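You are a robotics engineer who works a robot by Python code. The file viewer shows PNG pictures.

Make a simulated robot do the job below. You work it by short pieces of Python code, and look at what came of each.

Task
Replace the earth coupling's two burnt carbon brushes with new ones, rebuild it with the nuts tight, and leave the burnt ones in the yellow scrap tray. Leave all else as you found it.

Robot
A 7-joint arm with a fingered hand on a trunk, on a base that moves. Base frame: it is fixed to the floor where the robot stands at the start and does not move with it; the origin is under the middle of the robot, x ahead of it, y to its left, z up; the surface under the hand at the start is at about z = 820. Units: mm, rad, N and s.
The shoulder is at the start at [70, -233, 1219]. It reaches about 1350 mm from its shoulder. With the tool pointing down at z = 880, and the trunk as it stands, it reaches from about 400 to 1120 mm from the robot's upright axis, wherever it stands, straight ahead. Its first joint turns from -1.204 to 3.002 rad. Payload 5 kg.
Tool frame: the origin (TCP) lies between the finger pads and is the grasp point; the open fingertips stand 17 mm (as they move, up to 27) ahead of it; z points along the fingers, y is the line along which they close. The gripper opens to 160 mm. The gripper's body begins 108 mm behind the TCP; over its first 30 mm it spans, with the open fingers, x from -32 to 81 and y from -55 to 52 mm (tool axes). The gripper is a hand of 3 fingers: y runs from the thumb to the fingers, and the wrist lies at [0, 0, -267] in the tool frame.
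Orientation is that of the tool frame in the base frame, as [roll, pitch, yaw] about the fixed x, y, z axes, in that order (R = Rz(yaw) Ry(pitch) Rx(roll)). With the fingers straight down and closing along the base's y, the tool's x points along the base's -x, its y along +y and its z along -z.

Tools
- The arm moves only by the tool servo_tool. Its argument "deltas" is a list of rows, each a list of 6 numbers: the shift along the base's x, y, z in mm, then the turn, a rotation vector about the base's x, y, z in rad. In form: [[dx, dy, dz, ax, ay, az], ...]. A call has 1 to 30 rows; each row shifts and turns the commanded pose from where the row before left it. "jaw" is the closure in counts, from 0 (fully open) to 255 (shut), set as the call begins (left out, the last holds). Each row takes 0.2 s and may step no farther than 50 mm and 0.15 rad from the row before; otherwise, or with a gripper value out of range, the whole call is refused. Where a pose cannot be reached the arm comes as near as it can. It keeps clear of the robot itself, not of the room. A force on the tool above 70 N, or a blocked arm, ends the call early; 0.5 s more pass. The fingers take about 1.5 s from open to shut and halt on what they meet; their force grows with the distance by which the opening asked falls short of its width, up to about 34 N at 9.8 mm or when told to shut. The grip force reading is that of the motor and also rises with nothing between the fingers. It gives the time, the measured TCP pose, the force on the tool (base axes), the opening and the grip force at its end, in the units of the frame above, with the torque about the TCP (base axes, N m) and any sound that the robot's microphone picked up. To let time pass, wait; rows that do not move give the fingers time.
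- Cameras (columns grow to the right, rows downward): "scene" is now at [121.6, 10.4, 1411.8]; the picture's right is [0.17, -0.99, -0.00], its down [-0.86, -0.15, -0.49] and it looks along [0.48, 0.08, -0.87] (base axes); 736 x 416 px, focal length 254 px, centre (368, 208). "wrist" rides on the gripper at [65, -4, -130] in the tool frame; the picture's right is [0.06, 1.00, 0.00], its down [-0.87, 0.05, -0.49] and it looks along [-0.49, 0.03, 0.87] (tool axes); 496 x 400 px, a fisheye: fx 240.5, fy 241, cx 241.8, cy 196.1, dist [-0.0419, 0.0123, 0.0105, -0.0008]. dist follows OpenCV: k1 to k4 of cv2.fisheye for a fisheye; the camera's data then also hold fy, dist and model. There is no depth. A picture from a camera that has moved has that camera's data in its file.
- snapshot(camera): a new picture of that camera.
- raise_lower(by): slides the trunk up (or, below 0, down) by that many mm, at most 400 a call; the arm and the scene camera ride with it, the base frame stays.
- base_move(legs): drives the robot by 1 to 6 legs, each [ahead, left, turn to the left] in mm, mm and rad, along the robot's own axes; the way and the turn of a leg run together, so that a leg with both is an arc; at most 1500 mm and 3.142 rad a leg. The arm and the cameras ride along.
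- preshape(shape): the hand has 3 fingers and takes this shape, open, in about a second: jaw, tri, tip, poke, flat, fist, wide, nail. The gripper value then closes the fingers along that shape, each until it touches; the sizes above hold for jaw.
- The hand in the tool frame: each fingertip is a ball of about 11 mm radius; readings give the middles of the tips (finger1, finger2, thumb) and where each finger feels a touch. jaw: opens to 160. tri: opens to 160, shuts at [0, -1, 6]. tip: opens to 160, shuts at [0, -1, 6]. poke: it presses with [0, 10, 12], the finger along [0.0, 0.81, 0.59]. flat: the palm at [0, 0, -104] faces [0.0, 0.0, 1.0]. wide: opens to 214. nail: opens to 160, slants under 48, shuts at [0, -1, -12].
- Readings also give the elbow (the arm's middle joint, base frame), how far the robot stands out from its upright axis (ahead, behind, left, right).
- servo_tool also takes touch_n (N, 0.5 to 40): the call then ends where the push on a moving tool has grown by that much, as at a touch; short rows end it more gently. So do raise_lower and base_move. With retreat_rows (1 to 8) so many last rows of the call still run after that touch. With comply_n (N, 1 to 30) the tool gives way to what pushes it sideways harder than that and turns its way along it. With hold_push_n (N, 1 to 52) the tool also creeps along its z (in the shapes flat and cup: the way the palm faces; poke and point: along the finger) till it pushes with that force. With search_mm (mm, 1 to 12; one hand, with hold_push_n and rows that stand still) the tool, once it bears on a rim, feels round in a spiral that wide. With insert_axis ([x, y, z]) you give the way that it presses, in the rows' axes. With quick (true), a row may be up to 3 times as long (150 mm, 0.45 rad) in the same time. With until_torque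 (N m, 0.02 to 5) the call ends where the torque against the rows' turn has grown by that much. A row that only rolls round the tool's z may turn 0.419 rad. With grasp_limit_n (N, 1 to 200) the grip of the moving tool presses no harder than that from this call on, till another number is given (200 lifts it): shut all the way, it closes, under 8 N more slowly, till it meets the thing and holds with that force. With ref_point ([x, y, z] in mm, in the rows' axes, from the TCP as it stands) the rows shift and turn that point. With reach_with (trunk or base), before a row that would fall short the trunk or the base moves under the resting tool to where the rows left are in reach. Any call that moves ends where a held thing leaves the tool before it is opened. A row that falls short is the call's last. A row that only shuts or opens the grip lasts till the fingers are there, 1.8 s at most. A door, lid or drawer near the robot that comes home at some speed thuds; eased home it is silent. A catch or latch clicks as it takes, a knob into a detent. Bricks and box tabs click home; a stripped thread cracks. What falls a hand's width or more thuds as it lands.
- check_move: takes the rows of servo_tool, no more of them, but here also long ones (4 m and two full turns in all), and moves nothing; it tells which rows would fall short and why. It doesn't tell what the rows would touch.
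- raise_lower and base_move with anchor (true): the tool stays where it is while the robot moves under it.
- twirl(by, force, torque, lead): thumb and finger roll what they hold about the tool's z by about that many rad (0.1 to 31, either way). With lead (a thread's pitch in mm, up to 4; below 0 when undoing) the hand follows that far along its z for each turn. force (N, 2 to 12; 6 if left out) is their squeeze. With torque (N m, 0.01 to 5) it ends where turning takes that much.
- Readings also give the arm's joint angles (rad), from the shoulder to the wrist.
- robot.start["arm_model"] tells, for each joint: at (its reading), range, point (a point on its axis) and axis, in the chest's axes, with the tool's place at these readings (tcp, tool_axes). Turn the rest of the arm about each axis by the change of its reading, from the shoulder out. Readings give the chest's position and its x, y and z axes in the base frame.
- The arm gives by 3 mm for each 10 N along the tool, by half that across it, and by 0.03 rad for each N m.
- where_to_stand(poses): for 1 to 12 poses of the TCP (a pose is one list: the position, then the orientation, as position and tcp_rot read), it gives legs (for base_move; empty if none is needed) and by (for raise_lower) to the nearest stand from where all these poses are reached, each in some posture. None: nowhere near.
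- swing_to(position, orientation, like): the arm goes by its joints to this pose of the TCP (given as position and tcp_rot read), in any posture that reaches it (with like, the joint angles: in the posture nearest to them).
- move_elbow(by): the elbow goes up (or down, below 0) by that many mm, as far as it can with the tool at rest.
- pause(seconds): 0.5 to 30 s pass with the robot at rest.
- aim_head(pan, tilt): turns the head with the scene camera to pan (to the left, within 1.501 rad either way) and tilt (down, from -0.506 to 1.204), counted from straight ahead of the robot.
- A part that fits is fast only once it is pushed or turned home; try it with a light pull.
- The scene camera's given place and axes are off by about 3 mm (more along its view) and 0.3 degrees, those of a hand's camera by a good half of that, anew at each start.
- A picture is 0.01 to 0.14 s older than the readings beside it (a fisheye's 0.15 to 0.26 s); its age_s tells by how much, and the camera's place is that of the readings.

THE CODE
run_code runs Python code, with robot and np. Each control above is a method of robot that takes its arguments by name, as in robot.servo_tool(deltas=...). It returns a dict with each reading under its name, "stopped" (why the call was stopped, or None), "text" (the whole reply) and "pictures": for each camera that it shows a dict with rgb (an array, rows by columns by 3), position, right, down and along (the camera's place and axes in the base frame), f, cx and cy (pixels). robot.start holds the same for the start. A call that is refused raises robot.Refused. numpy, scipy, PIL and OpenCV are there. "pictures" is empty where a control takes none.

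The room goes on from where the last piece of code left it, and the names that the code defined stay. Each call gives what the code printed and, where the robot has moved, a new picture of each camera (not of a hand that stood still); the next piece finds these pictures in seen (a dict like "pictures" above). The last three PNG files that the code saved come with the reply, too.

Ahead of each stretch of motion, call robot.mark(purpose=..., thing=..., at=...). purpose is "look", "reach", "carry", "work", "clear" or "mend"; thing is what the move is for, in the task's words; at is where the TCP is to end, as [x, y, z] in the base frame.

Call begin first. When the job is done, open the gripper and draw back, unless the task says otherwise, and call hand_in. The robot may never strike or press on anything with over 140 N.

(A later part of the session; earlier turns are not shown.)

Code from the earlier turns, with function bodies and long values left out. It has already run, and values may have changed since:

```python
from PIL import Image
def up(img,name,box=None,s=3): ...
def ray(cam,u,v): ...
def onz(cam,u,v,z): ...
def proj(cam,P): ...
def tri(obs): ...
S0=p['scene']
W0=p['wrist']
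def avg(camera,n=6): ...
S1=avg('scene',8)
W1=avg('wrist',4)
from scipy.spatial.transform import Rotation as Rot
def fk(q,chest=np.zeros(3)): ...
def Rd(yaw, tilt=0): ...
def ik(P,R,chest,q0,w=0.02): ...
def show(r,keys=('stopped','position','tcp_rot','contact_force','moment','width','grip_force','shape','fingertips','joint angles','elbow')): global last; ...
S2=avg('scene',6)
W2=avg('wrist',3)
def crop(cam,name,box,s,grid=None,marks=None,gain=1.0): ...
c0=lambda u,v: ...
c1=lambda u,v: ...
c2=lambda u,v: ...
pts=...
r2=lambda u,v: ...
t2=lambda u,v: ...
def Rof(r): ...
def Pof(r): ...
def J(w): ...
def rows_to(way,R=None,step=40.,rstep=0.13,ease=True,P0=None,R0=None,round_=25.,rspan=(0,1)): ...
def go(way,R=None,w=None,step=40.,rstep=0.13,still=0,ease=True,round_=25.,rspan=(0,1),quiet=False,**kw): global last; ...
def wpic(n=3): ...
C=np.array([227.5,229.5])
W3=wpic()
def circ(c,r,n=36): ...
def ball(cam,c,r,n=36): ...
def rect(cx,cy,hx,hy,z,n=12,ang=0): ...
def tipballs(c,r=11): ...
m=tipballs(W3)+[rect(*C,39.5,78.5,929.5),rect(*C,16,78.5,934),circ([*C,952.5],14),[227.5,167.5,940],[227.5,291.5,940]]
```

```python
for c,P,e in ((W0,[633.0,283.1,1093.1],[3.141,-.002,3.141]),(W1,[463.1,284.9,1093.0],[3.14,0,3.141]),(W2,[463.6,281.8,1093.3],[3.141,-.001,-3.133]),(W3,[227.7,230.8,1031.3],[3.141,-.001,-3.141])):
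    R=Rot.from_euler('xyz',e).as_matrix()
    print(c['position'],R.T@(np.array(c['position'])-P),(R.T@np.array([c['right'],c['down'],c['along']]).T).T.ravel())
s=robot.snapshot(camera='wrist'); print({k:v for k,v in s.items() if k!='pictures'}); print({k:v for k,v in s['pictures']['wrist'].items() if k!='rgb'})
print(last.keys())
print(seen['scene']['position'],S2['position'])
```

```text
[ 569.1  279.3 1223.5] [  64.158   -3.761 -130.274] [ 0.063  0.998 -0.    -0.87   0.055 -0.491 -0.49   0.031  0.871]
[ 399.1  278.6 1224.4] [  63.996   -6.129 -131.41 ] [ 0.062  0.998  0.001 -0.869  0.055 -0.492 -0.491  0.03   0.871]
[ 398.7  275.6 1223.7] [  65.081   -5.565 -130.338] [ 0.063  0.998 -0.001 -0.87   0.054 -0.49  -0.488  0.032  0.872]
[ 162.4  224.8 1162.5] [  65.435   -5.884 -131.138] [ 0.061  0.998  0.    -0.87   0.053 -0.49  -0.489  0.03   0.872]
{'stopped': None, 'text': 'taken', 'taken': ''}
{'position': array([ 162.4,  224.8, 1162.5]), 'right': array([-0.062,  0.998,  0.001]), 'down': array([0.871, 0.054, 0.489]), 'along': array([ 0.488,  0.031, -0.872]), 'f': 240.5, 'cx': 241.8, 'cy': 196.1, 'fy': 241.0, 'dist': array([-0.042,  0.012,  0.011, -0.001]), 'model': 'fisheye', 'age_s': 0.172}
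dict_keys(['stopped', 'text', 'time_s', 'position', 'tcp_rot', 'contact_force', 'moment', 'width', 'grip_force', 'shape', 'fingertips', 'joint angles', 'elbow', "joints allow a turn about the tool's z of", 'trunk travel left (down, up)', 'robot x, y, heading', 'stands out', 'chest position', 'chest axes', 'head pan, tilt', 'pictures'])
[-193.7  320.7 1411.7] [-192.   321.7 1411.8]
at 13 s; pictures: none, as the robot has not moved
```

```python
# keep my own commanded pose, since single readings scatter
CMD={'P':np.array([227.5,229.5,1030.5]),'R':Rd(np.pi)}
def go(way,R=None,w=None,step=40.,rstep=0.13,still=0,ease=True,round_=25.,rspan=(0,1),quiet=False,**kw):
    global last
    rows=(rows_to(way,R,step,rstep,ease,P0=CMD['P'],R0=CMD['R'],round_=round_,rspan=rspan) if way else [])+[[0.]*6]*still
    if w is not None: kw['jaw']=J(w)
    while rows:
        part=rows[:30]; rows=rows[30:]
        r=robot.servo_tool(deltas=part,**kw); last=r
        for d in part:
            CMD['P']=CMD['P']+np.array(d[:3]); CMD['R']=Rot.from_rotvec(d[3:]).as_matrix()@CMD['R']
        if r['stopped'] or any(k in kw for k in('hold_push_n','comply_n')):
            CMD['P']=Pof(r); 
            if np.linalg.norm(Rot.from_matrix(Rof(r)@CMD['R'].T).as_rotvec())>0.012: CMD['R']=Rof(r)
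        if r['stopped']: break
    if not quiet: show(r); print('cmd',CMD['P'],'meas-cmd',Pof(r)-CMD['P'])
    return r
EXT={'t':np.array([65,-4,-130.]),'R':np.array([[0.0622,0.998,0.0],[-0.870,0.054,-0.4905],[-0.4892,0.0308,0.8716]]).T}
U_,_,V_=np.linalg.svd(EXT['R']); EXT['R']=U_@V_
def setcam(c,P,R):
    c['P']=np.array(P,float);c['R']=R; Rc=R@EXT['R']
    c['position']=c['P']+R@EXT['t']; c['right'],c['down'],c['along']=Rc[:,0],Rc[:,1],Rc[:,2]; return c
def wpic(n=3):
    c=avg('wrist',n); c['raw']={k:c[k] for k in('position','right','down','along')}; c['tips']=last.get('fingertips'); c['read']=(Pof(last),Rof(last)); c['cmd']=(CMD['P'].copy(),CMD['R'].copy())
    Rc=np.array([c['right'],c['down'],c['along']]).T; U_,_,V_=np.linalg.svd(Rc@EXT['R'].T+Rof(last)); R=U_@V_
    P2=np.array(c['position'])-R@np.array([65,-4.5,-130.5]); c['Pcam']=P2
    print('TCP read',Pof(last),'by cam',P2,'cmd',CMD['P'])
    return setcam(c,(P2+Pof(last))/2,R)
setcam(W3,[227.5,229.8,1031.3],Rd(np.pi))
go([[230,229.5,985]],w=48)
W4=wpic()
C=np.array([230.3,228.6])
m=lambda c:tipballs(c)+[rect(*C,39.5,78.5,929.5),rect(*C,16,78.5,934),circ([*C,952.5],14),[C[0],C[1]-62,940],[C[0],C[1]+62,940]]
crop(W4,'a.png',(130,75,360,235),7,10,m(W4))
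crop(W3,'b.png',(150,75,340,225),8,10,m(W3))
```

```text
time_s: 14.0
position: [229.4, 228.8, 984.3]
tcp_rot: [3.141, -0.003, -3.141]
contact_force: [-0.1, 0.4, -0.5]
moment: [-0.03, 0.01, 0.04]
width: 45.0
grip_force: 0.1
shape: tri
fingertips: [[15.2, 33.5, 5.6], [-14.5, 33.4, 6.7], [0.3, -32.8, 4.1]]
joint angles: [2.196, 0.522, -2.0, 2.323, -1.14, 0.326, 1.763]
elbow: [174.6, -166.1, 1502.4]
joints allow a turn about the tool's z of: [1.222, -4.712]
chest position: [-309.0, 308.6, 1220.3]
cmd [230.  229.5 985. ] meas-cmd [-0.6 -0.7 -0.7]
TCP read [229.4 228.8 984.3] by cam [229.312 230.219 984.458] cmd [230.  229.5 985. ]
at 14 s; pictures: scene, wrist, a.png, b.png
```

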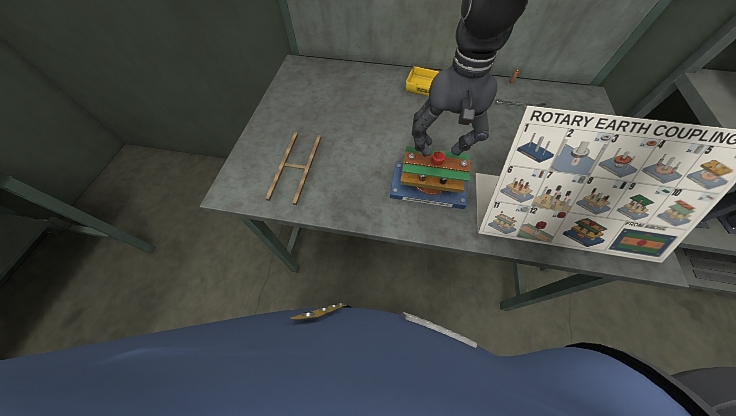

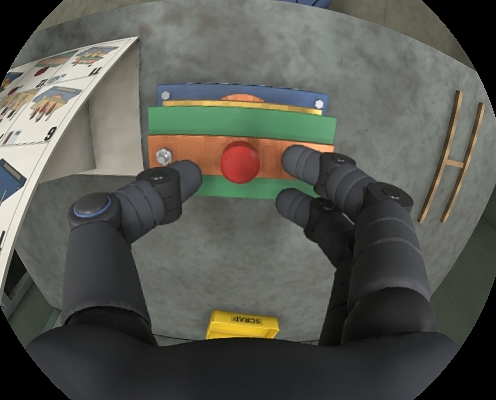

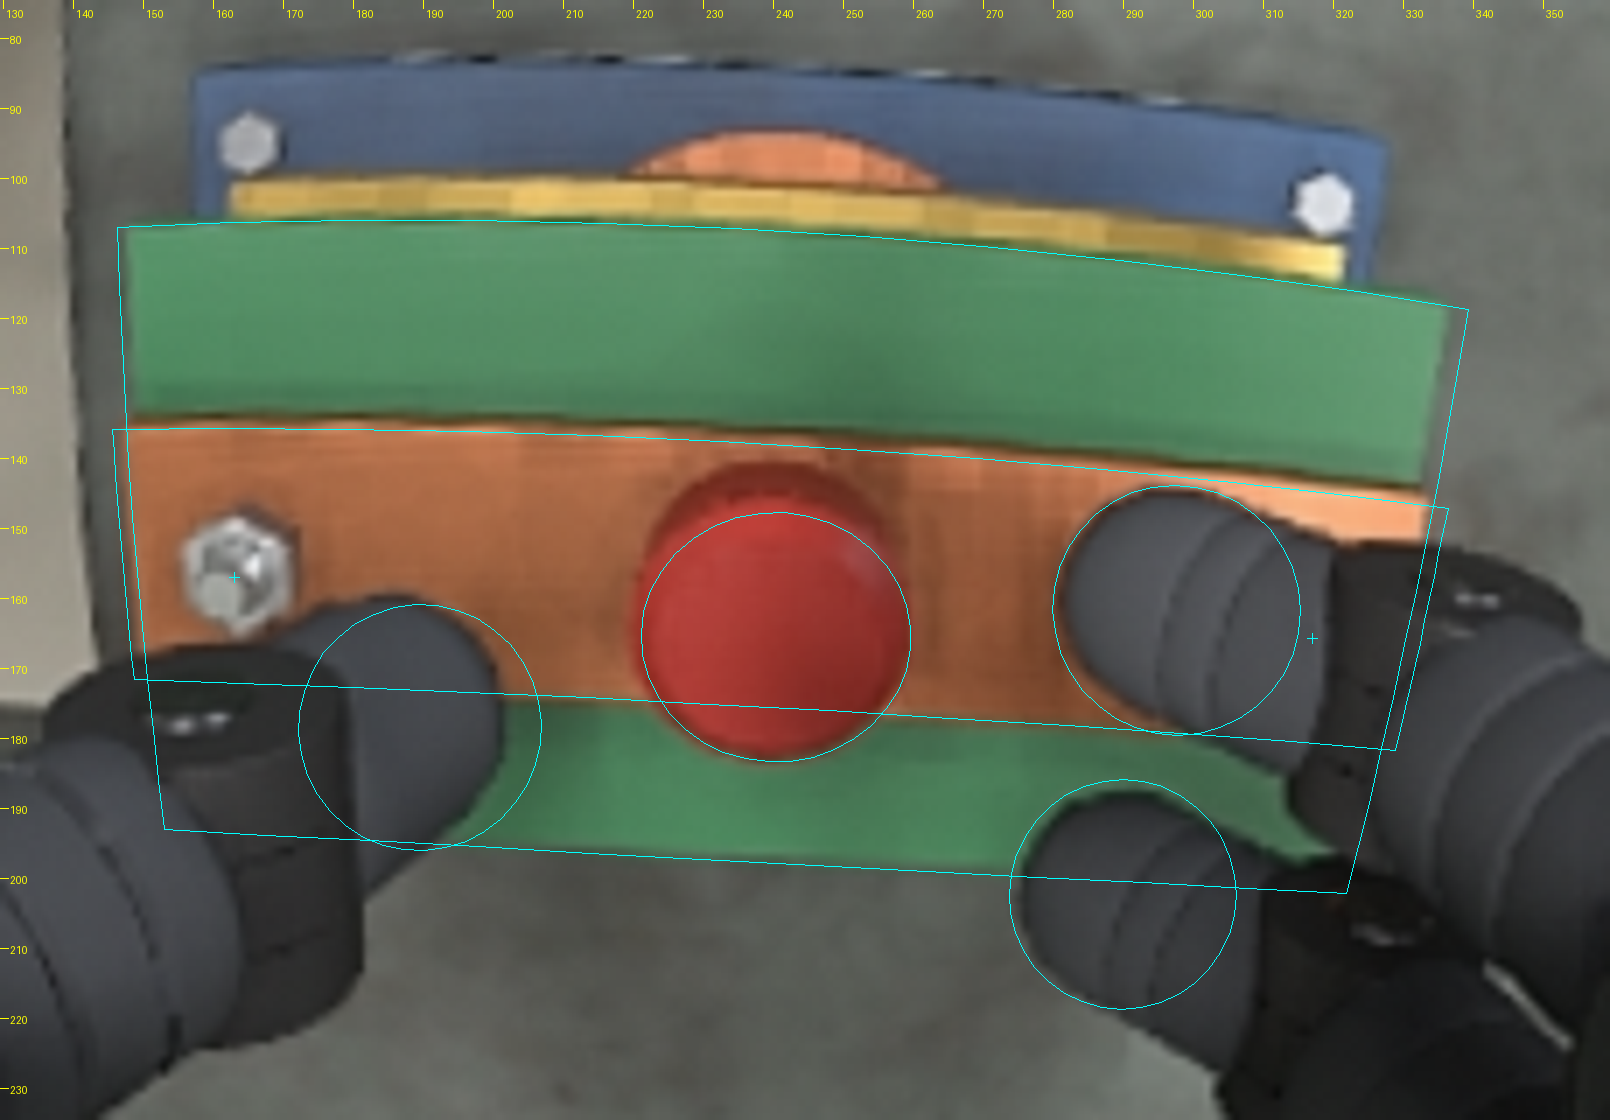

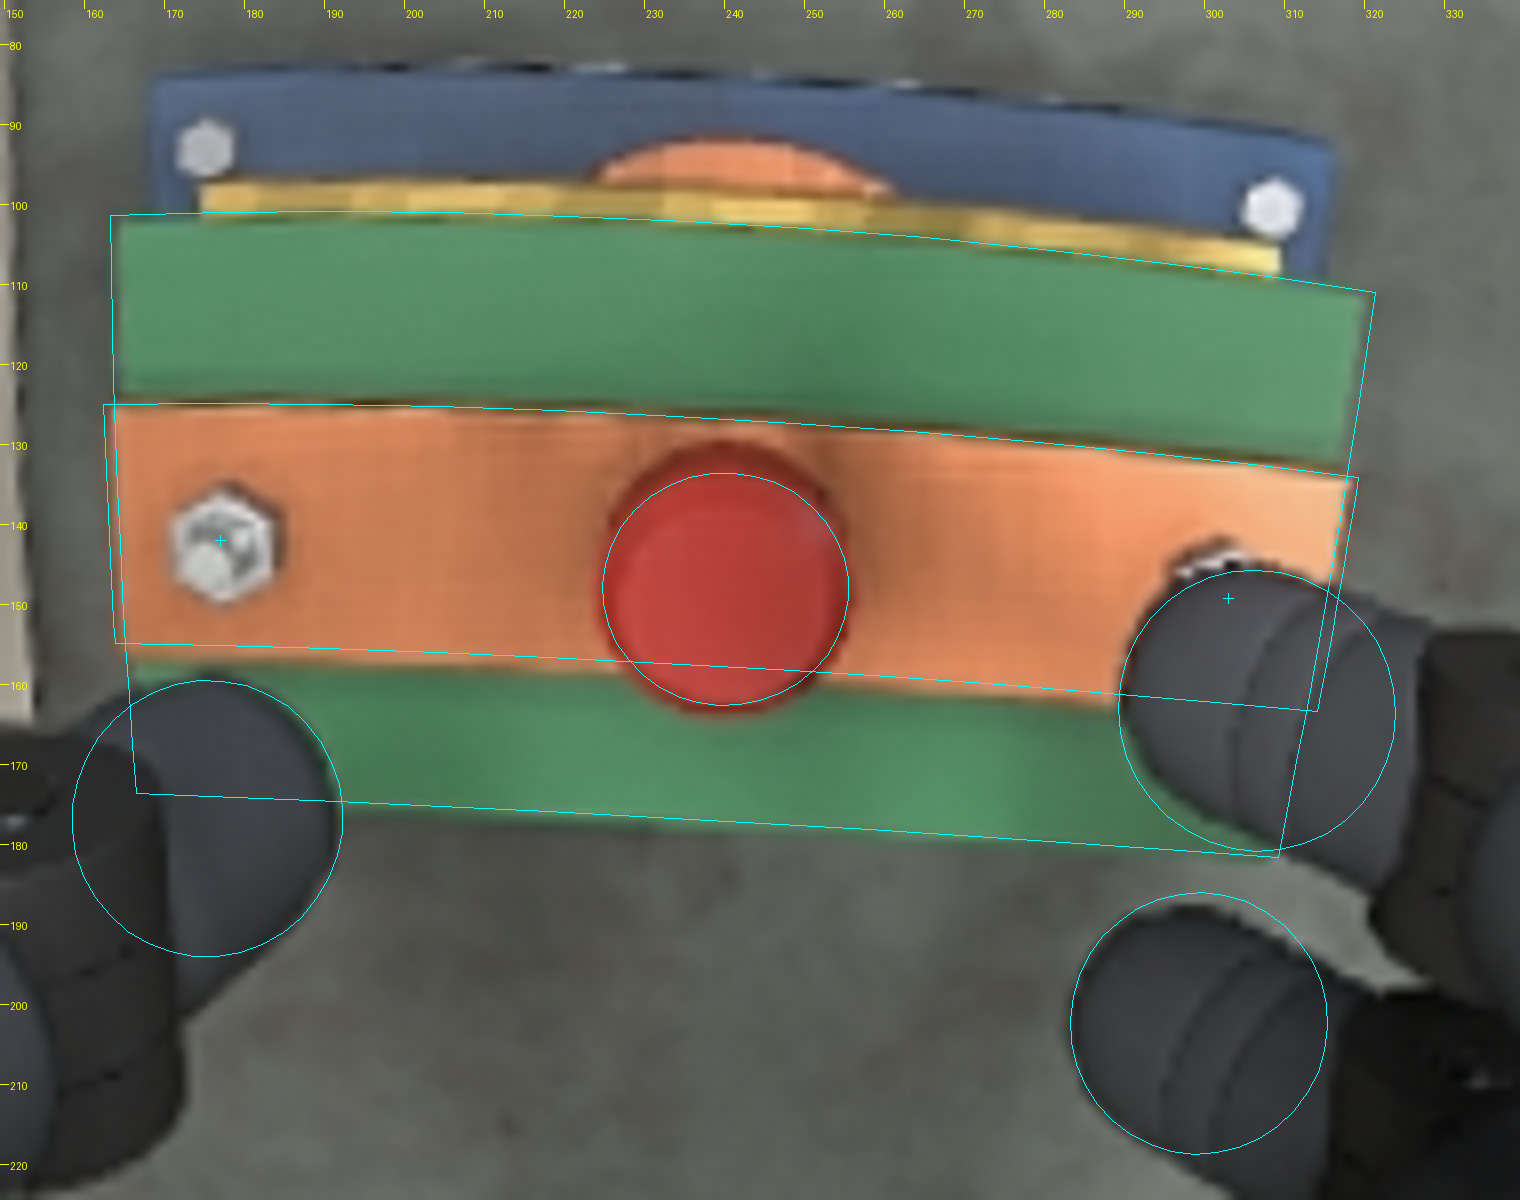

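```python
a3=lambda u,v:(W3,150+u/8-.5,75+v/8-.5)
a4=lambda u,v:(W4,130+u/7-.5,75+v/7-.5)
prs=dict(gFR=[(119,222),(126,226)],gFL=[(1365,297),(1450,307)],cFR=[(111,406),(120,421)],cFL=[(1350,481),(1428,499)],boltFR=[(206,149),(249,143)],boltFL=[(1272,208),(1324,204)],yFR=[(201,184),(230,184)],yFL=[(1280,247),(1343,246)],bFR=[(150,76),(194,74)],bFL=[(1338,143),(1390,139)],stud=[(206,564),(221,596)],nut=[(222,550),(234,577)])
for k,v in prs.items(): print(k,tri([a3(*v[0]),a4(*v[1])]))
print(W3['position'],W4['position'])
```

```text
gFR (array([191.495, 150.364, 927.186]), [0.5, 0.5])
gFL (array([193.262, 311.146, 914.29 ]), [0.3, 0.3])
cFR (array([215.489, 148.762, 927.695]), [0.6, 0.6])
cFL (array([219.916, 314.161, 911.088]), [0.2, 0.2])
boltFR (array([190.224, 137.544, 838.19 ]), [0.4, 0.4])
boltFL (array([190.897, 323.023, 822.177]), [0.2, 0.2])
yFR (array([191.587, 149.671, 885.282]), [0.2, 0.2])
yFL (array([193.609, 313.659, 862.31 ]), [0.3, 0.3])
bFR (array([177.506, 126.361, 834.717]), [0.0, 0.0])
bFL (array([176.823, 333.118, 824.581]), [0.3, 0.3])
stud (array([234.861, 163.081, 934.821]), [0.2, 0.2])
nut (array([232.939, 164.865, 934.104]), [0.6, 0.6])
[ 162.5  225.8 1161.3] [ 164.643  225.49  1114.521]
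at 14 s; pictures: none, as the robot has not moved
```

```python
for k1,k2,L in (('gFR','gFL',157),('cFR','cFL',157),('boltFR','boltFL',175.8),('yFR','yFL',157.2)):
    for i,f in enumerate((a3,a4)):
        A=f(*prs[k1][i]);B=f(*prs[k2][i])
        d0=np.linalg.norm(onz(*A,900)-onz(*B,900));zc=A[0]['position'][2]; z=zc-(zc-900)*L/d0
        print(k1,i,round(z,1),onz(*A,z),onz(*B,z))
go([[230,228.6,951]],step=12,touch_n=2.0)
W5=wpic(); crop(W5,'a.png',(110,75,380,255),6,10,m(W5))
```

```text
gFR 0 926.0 [192.092 150.057 925.998] [192.055 307.057 925.998]
gFR 1 925.2 [191.322 149.507 925.233] [191.448 306.507 925.233]
cFR 0 930.9 [215.262 150.065 930.943] [215.545 307.065 930.943]
cFR 1 929.4 [214.503 149.247 929.434] [214.748 306.247 929.434]
boltFR 0 847.2 [189.801 140.034 847.203] [188.992 315.832 847.203]
boltFR 1 844.9 [189.25  139.656 844.909] [188.667 315.455 844.909]
yFR 0 885.2 [191.769 149.688 885.229] [191.49  306.888 885.229]
yFR 1 883.6 [191.612 149.069 883.556] [190.906 306.267 883.556]
time_s: 15.7
position: [230.5, 228.7, 951.3]
tcp_rot: [3.141, -0.003, -3.141]
contact_force: [0.6, -0.1, -0.6]
moment: [0.03, -0.03, 0.02]
width: 49.5
grip_force: 0.0
shape: tri
fingertips: [[15.2, 34.0, 5.4], [-15.2, 34.2, 6.6], [-0.5, -35.8, 4.8]]
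joint angles: [2.152, 0.513, -2.032, 2.323, -1.122, 0.264, 1.761]
elbow: [189.9, -161.0, 1478.8]
joints allow a turn about the tool's z of: [1.222, -4.712]
chest position: [-309.1, 308.8, 1216.4]
cmd [230.  228.6 951. ] meas-cmd [0.5 0.1 0.3]
TCP read [230.5 228.7 951.3] by cam [231.212 230.027 950.455] cmd [230.  228.6 951. ]
at 16 s; pictures: scene, wrist, a.png
```

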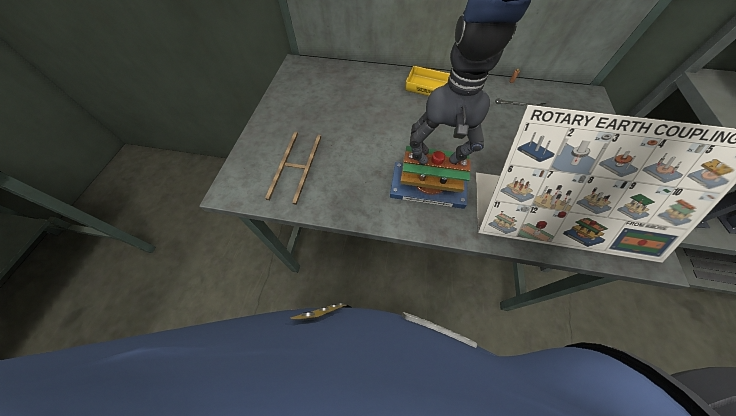

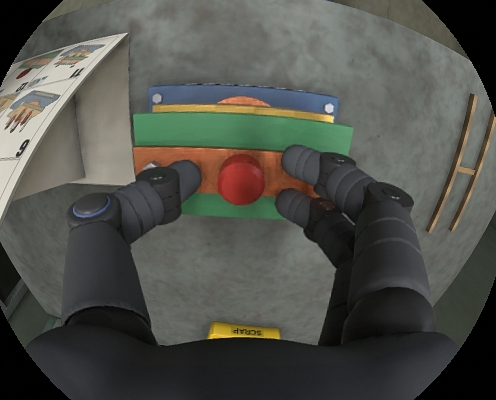

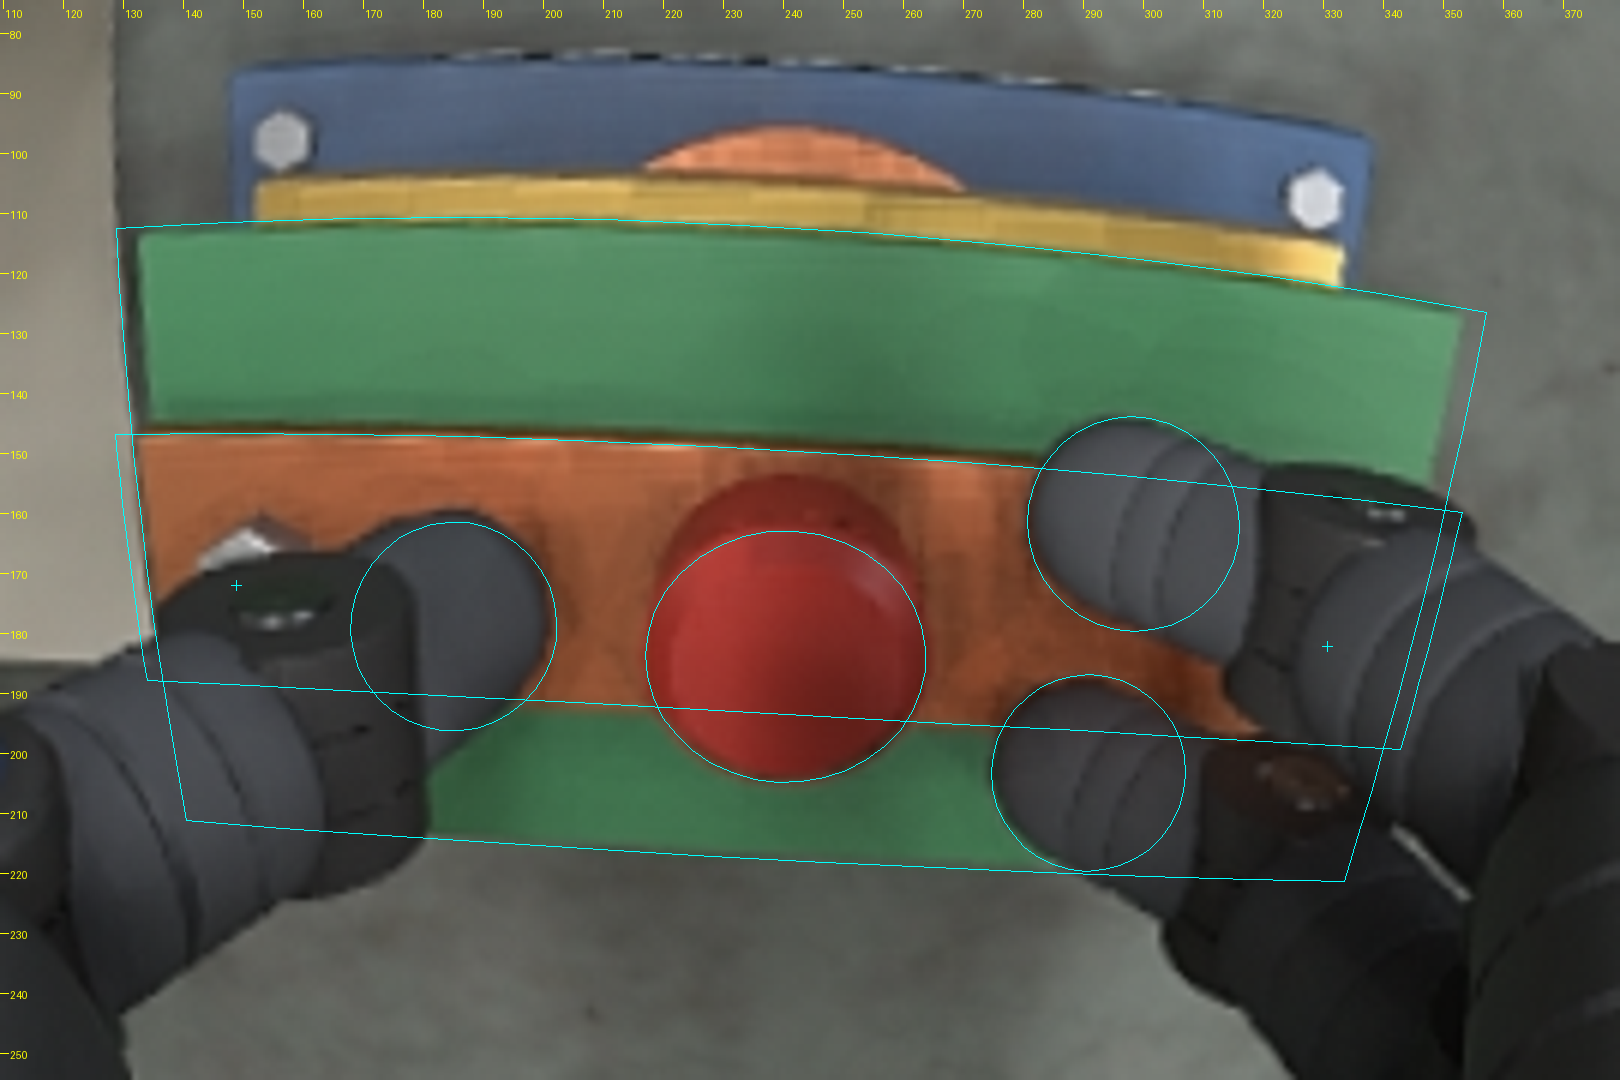

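```python
go([[231,228.5,948.5]],touch_n=2.0,quiet=True); print(last['stopped'],last['position'],last['contact_force'])
go([],w=0,still=2,grasp_limit_n=14)
CAP_P=CMD['P'].copy()
W6=wpic(); crop(W6,'a.png',(170,120,320,240),8,10,tipballs(W6))
robot.mark(purpose="work",thing="red cap (pull off the shaft)",at=[231,228.5,975])
go([[231,228.5,975]],step=7,touch_n=10.0)
W7=wpic(); crop(W7,'b.png',(130,75,360,235),7,10)
```

```text
None [231.7, 229.4, 950.0] [-1.4, 0.0, 4.2]
time_s: 17.3
position: [231.2, 228.9, 949.8]
tcp_rot: [-3.139, -0.002, 3.141]
contact_force: [0.0, -0.4, 4.1]
mean force: [-0.37, -0.03, 3.32]
moment: [-0.18, -0.02, 0.0]
width: 34.3
grip_force: 0.2
shape: tri
fingertips: [[15.2, 27.6, 6.6], [-15.0, 27.3, 6.4], [0.0, -27.7, 5.1]]
joint angles: [2.15, 0.511, -2.032, 2.321, -1.124, 0.26, 1.761]
elbow: [191.4, -161.4, 1480.7]
joints allow a turn about the tool's z of: [1.222, -4.712]
chest position: [-309.6, 308.9, 1216.5]
cmd [231.  228.5 948.5] meas-cmd [0.2 0.4 1.3]
TCP read [231.2 228.9 949.8] by cam [230.701 227.302 949.385] cmd [231.  228.5 948.5]
time_s: 19.2
position: [230.8, 228.5, 974.7]
tcp_rot: [3.14, -0.002, 3.141]
contact_force: [-0.4, 0.1, -0.2]
moment: [0.03, -0.01, 0.02]
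width: 2.6
grip_force: 0.1
shape: tri
fingertips: [[14.7, 13.3, 6.5], [-14.5, 12.6, 6.9], [0.4, -12.5, 5.1]]
joint angles: [2.182, 0.524, -2.005, 2.321, -1.14, 0.309, 1.758]
elbow: [182.2, -167.3, 1494.1]
joints allow a turn about the tool's z of: [1.222, -4.712]
chest position: [-309.4, 308.9, 1216.4]
heard: pop
cmd [231.  228.5 975. ] meas-cmd [-0.2  0.  -0.3]
TCP read [230.8 228.5 974.7] by cam [231.521 228.458 974.067] cmd [231.  228.5 975. ]
at 19 s; pictures: scene, wrist, a.png, b.png
```

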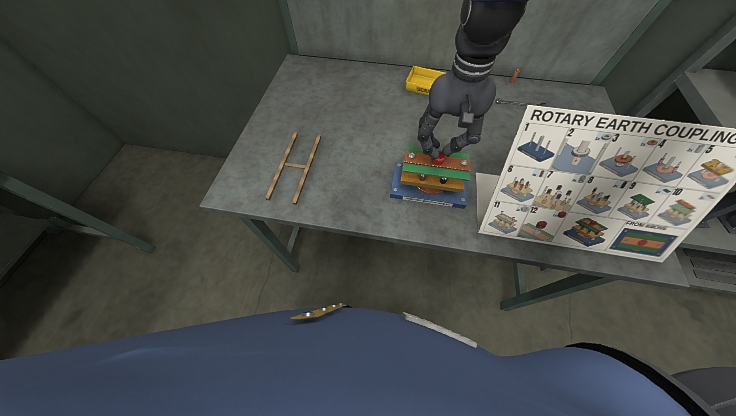

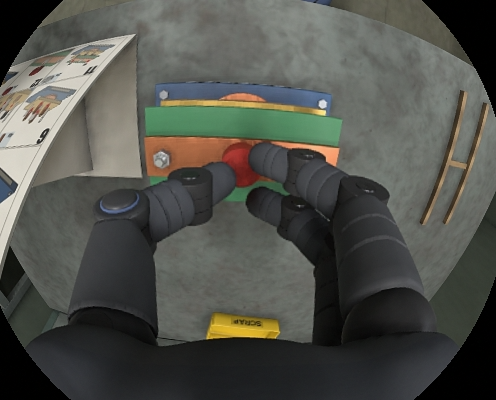

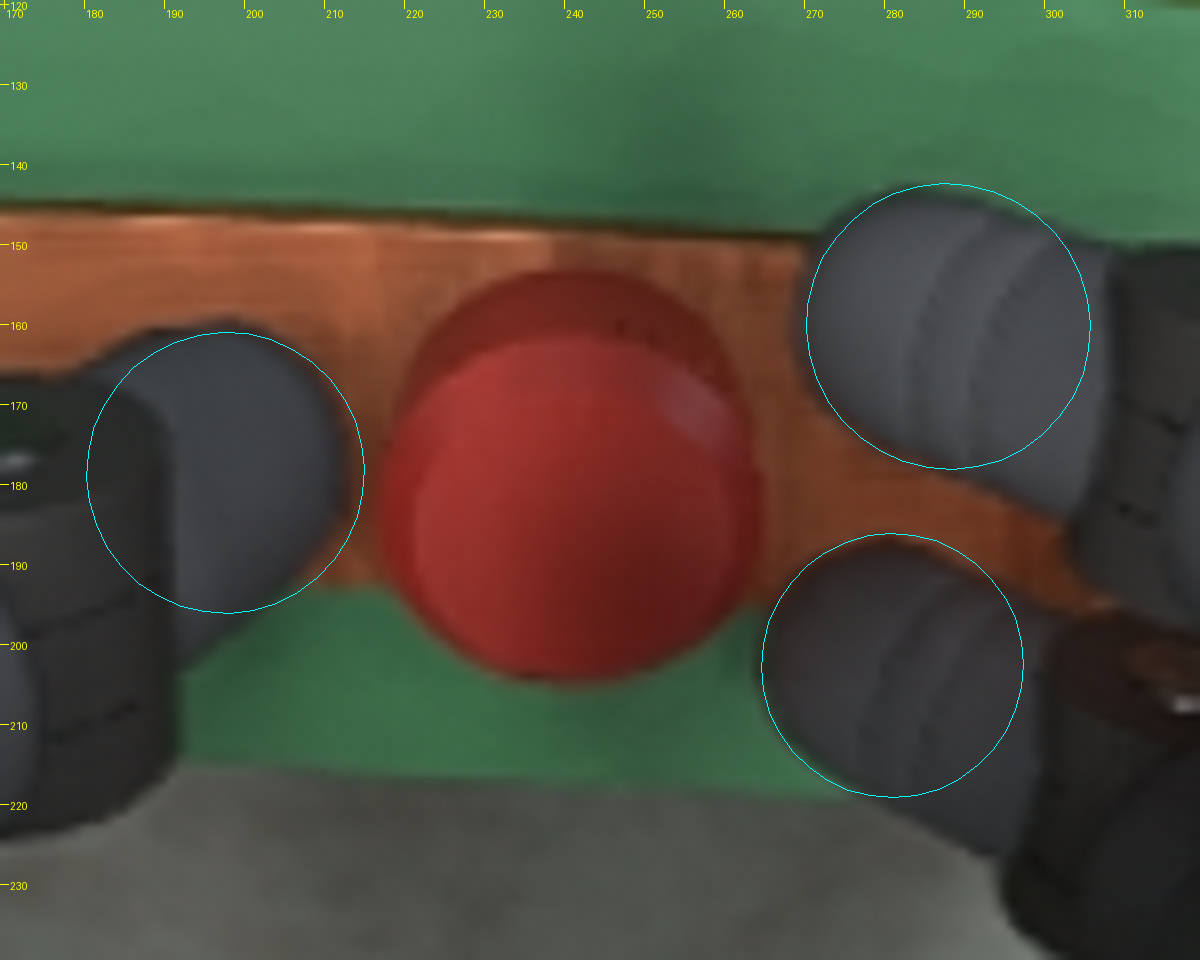

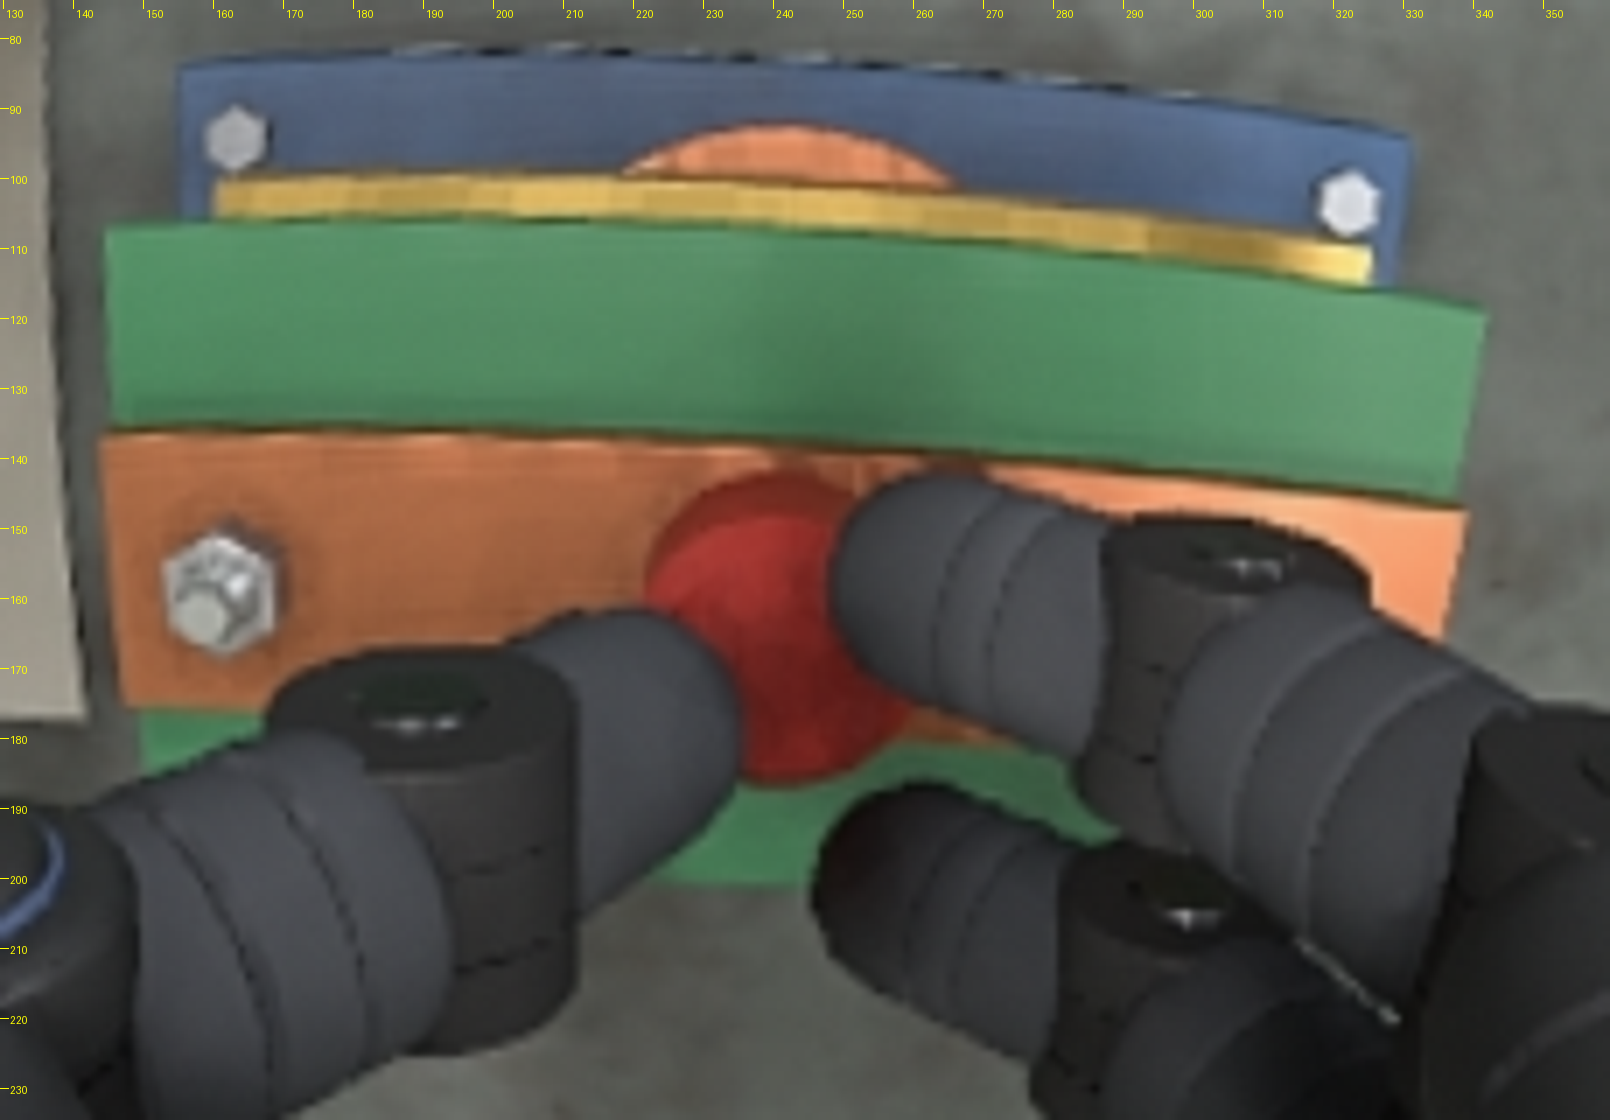

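```python
C=np.array([231.0,228.2])
m=lambda c:[rect(*C,39.5,78.5,925.5),rect(*C,16.5,78.5,930.5),circ([*C,947],14.5),circ([*C,931],14.5),[C[0],C[1]-62,937],[C[0],C[1]+62,937]]
ims=[crop(c,None,(205,130,280,215),8,10,m(c)) for c in (W4,W5,W7)]
def hcat(ims,name):
    o=Image.new('RGB',(sum(i.width for i in ims),max(i.height for i in ims)));x=0
    for i in ims: o.paste(i,(x,0));x+=i.width
    o.save(name)
hcat(ims,'a.png')
S3=avg('scene',4)
hcat([crop(S2,None,(400,125,480,190),11,10),crop(S3,None,(400,125,480,190),11,10)],'b.png')
```

```text
at 19 s; pictures: a.png, b.png
```

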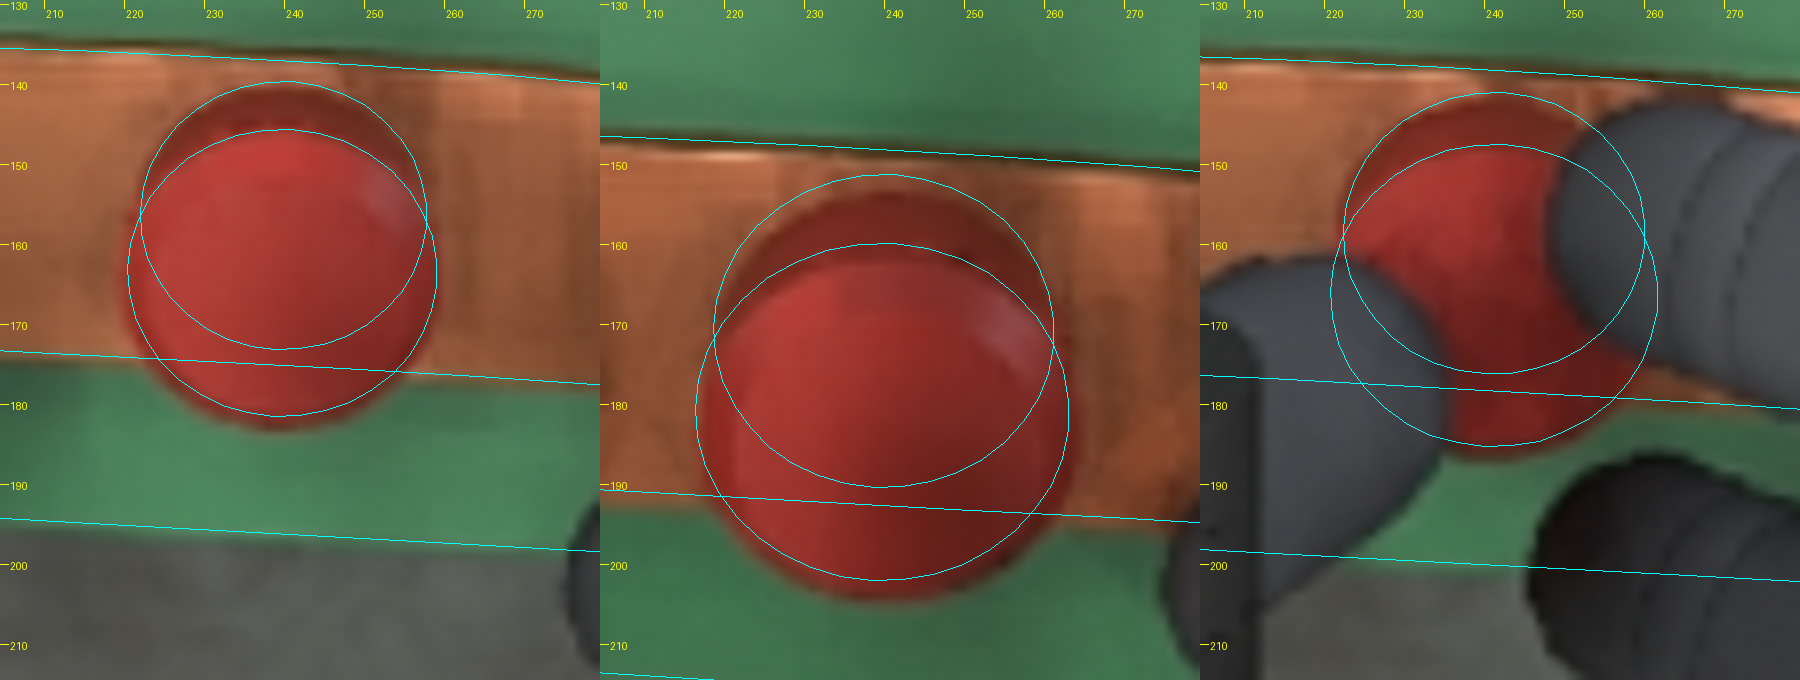

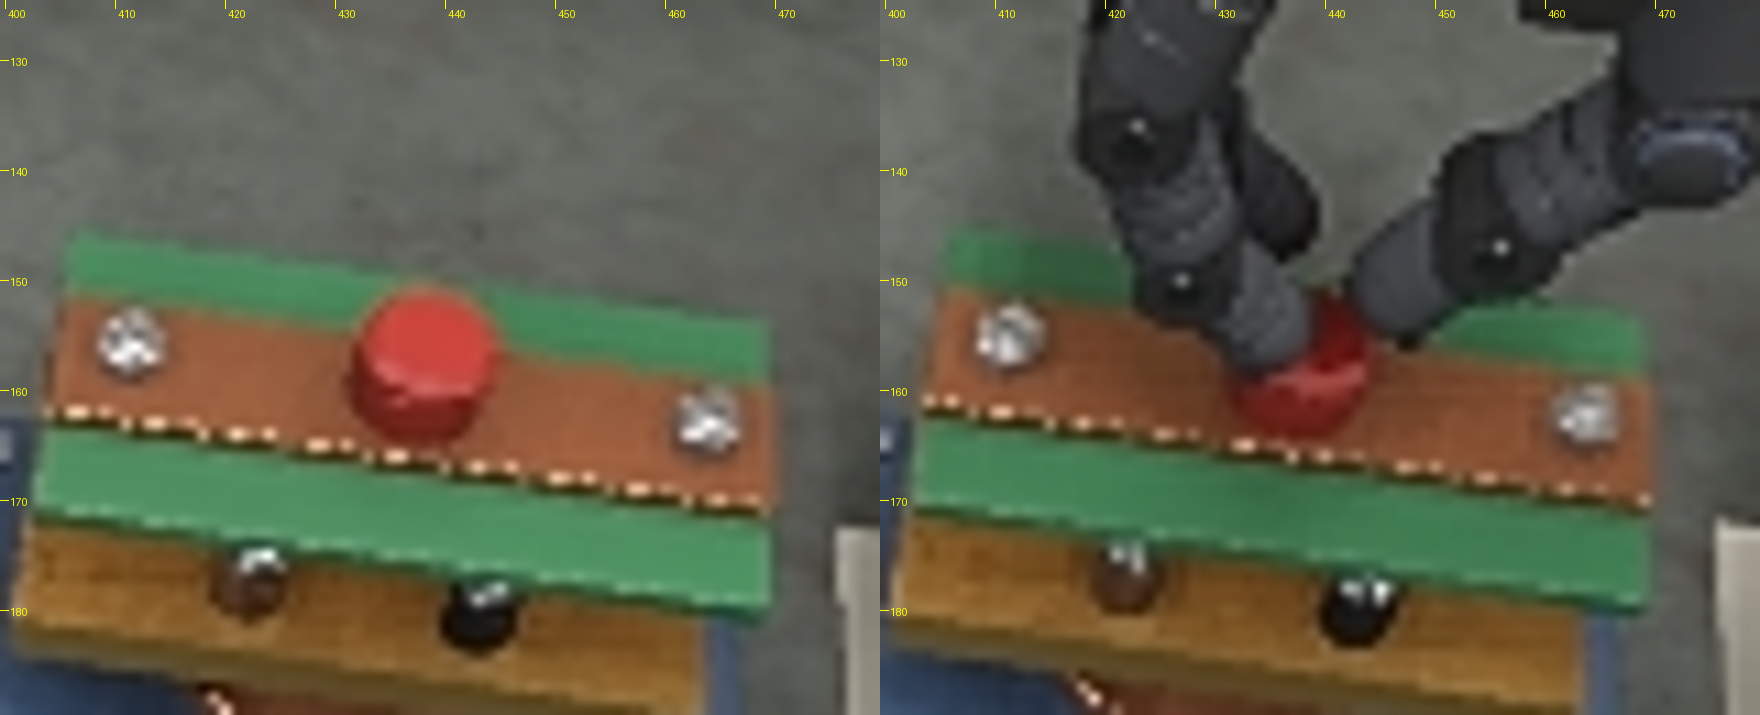

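```python
def grip(w,limit=None,quiet=False,**kw):
    global last
    if limit is not None: kw['grasp_limit_n']=limit
    r=robot.servo_tool(deltas=[[0.]*6],jaw=J(w),**kw); last=r
    if not quiet: show(r)
    return r
def brief(r=None):
    r=r or last
    extra=[l for l in r['text'].split('\n') if not l.startswith(('time_s','position','tcp_rot','contact_force','moment','width','grip_force','shape','fingertips','joint','elbow','trunk','robot x','stands','chest','head pan'))]
    print('t',r['time_s'],'P',r['position'],'rot',r['tcp_rot'],'F',r['contact_force'],'M',r['moment'],'w',r['width'],'g',r['grip_force'],extra)
robot.mark(purpose="mend",thing="red cap (grip it again)",at=[231,228.3,950.3])
grip(42,quiet=True); brief()
go([[231,228.3,950.3]],step=10,touch_n=2.0,quiet=True); brief()
grip(0,16)
W6=wpic(); crop(W6,'a.png',(170,120,320,240),8,10,tipballs(W6))
```

```text
t 20.2 P [230.7, 228.5, 974.6] rot [3.14, -0.002, 3.141] F [-0.1, -0.2, 0.0] M [-0.02, -0.01, -0.02] w 40.6 g 0.1 ['mean force: [0.08, 0.09, -0.34]']
t 21.7 P [232.1, 228.5, 951.1] rot [3.14, -0.003, 3.141] F [-0.3, -0.5, 0.1] M [0.03, -0.02, 0.04] w 40.6 g 0.1 []
time_s: 23.0
position: [232.0, 228.1, 950.9]
tcp_rot: [-3.142, -0.002, 3.141]
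contact_force: [-0.3, -4.1, -0.1]
mean force: [0.22, -0.61, 0.67]
moment: [0.02, 0.01, -0.02]
width: 14.5
grip_force: 16.6
shape: tri
fingertips: [[15.3, 15.7, 6.1], [-15.0, 16.9, 5.9], [0.2, -20.6, 5.3]]
touch: [[10.5, 11.0, 6.1], [-10.4, 12.1, 6.6], [0.0, -13.9, 5.2]]
joint angles: [2.147, 0.515, -2.03, 2.321, -1.126, 0.258, 1.759]
elbow: [193.9, -162.7, 1479.8]
joints allow a turn about the tool's z of: [1.222, -4.712]
chest position: [-309.5, 308.3, 1218.1]
heard: snap
TCP read [232.  228.1 950.9] by cam [232.588 228.897 951.441] cmd [231.  228.3 950.3]
at 23 s; pictures: scene, wrist, a.png
```

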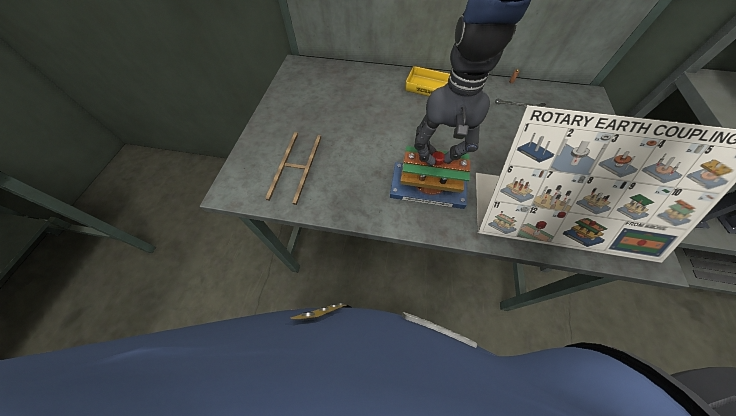

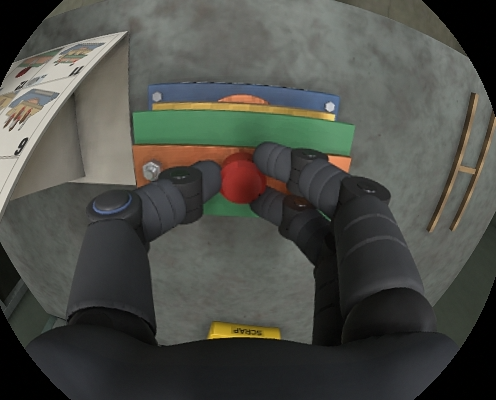

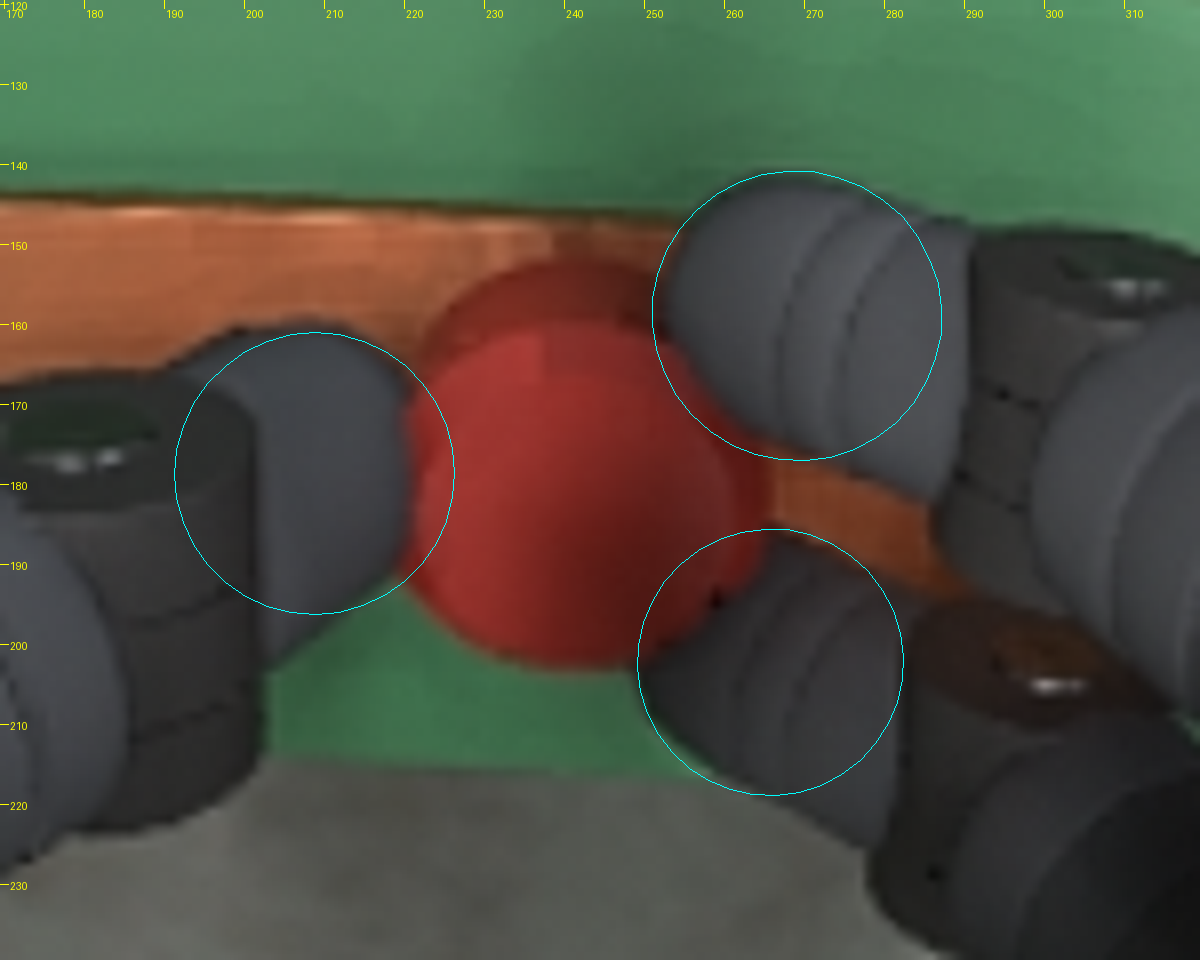

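```python
CAP_P=Pof(last).copy(); CAP_cmd=CMD['P'].copy()
robot.mark(purpose="work",thing="red cap (pull off the shaft)",at=[231,228.3,980])
go([[231,228.3,980]],step=7,touch_n=18.0)
W7=wpic(); crop(W7,'b.png',(130,75,360,235),7,10)
```

```text
time_s: 24.8
position: [230.8, 228.6, 980.4]
tcp_rot: [3.14, -0.002, 3.141]
contact_force: [0.6, -0.9, 0.4]
moment: [0.0, 0.03, 0.0]
width: 11.6
grip_force: 15.5
shape: tri
fingertips: [[14.9, 14.5, 6.0], [-15.0, 16.9, 5.9], [-0.7, -17.2, 5.0]]
touch: [[10.5, 11.5, 7.6], [-12.0, 12.9, 7.6], [1.0, -11.8, 4.7]]
joint angles: [2.192, 0.524, -2.011, 2.32, -1.134, 0.318, 1.758]
elbow: [179.3, -167.2, 1499.6]
joints allow a turn about the tool's z of: [1.222, -4.712]
chest position: [-309.5, 308.4, 1218.4]
heard: pop
cmd [231.  228.3 980. ] meas-cmd [-0.2  0.3  0.4]
TCP read [230.8 228.6 980.4] by cam [231.547 229.193 980.031] cmd [231.  228.3 980. ]
at 25 s; pictures: scene, wrist, b.png
```

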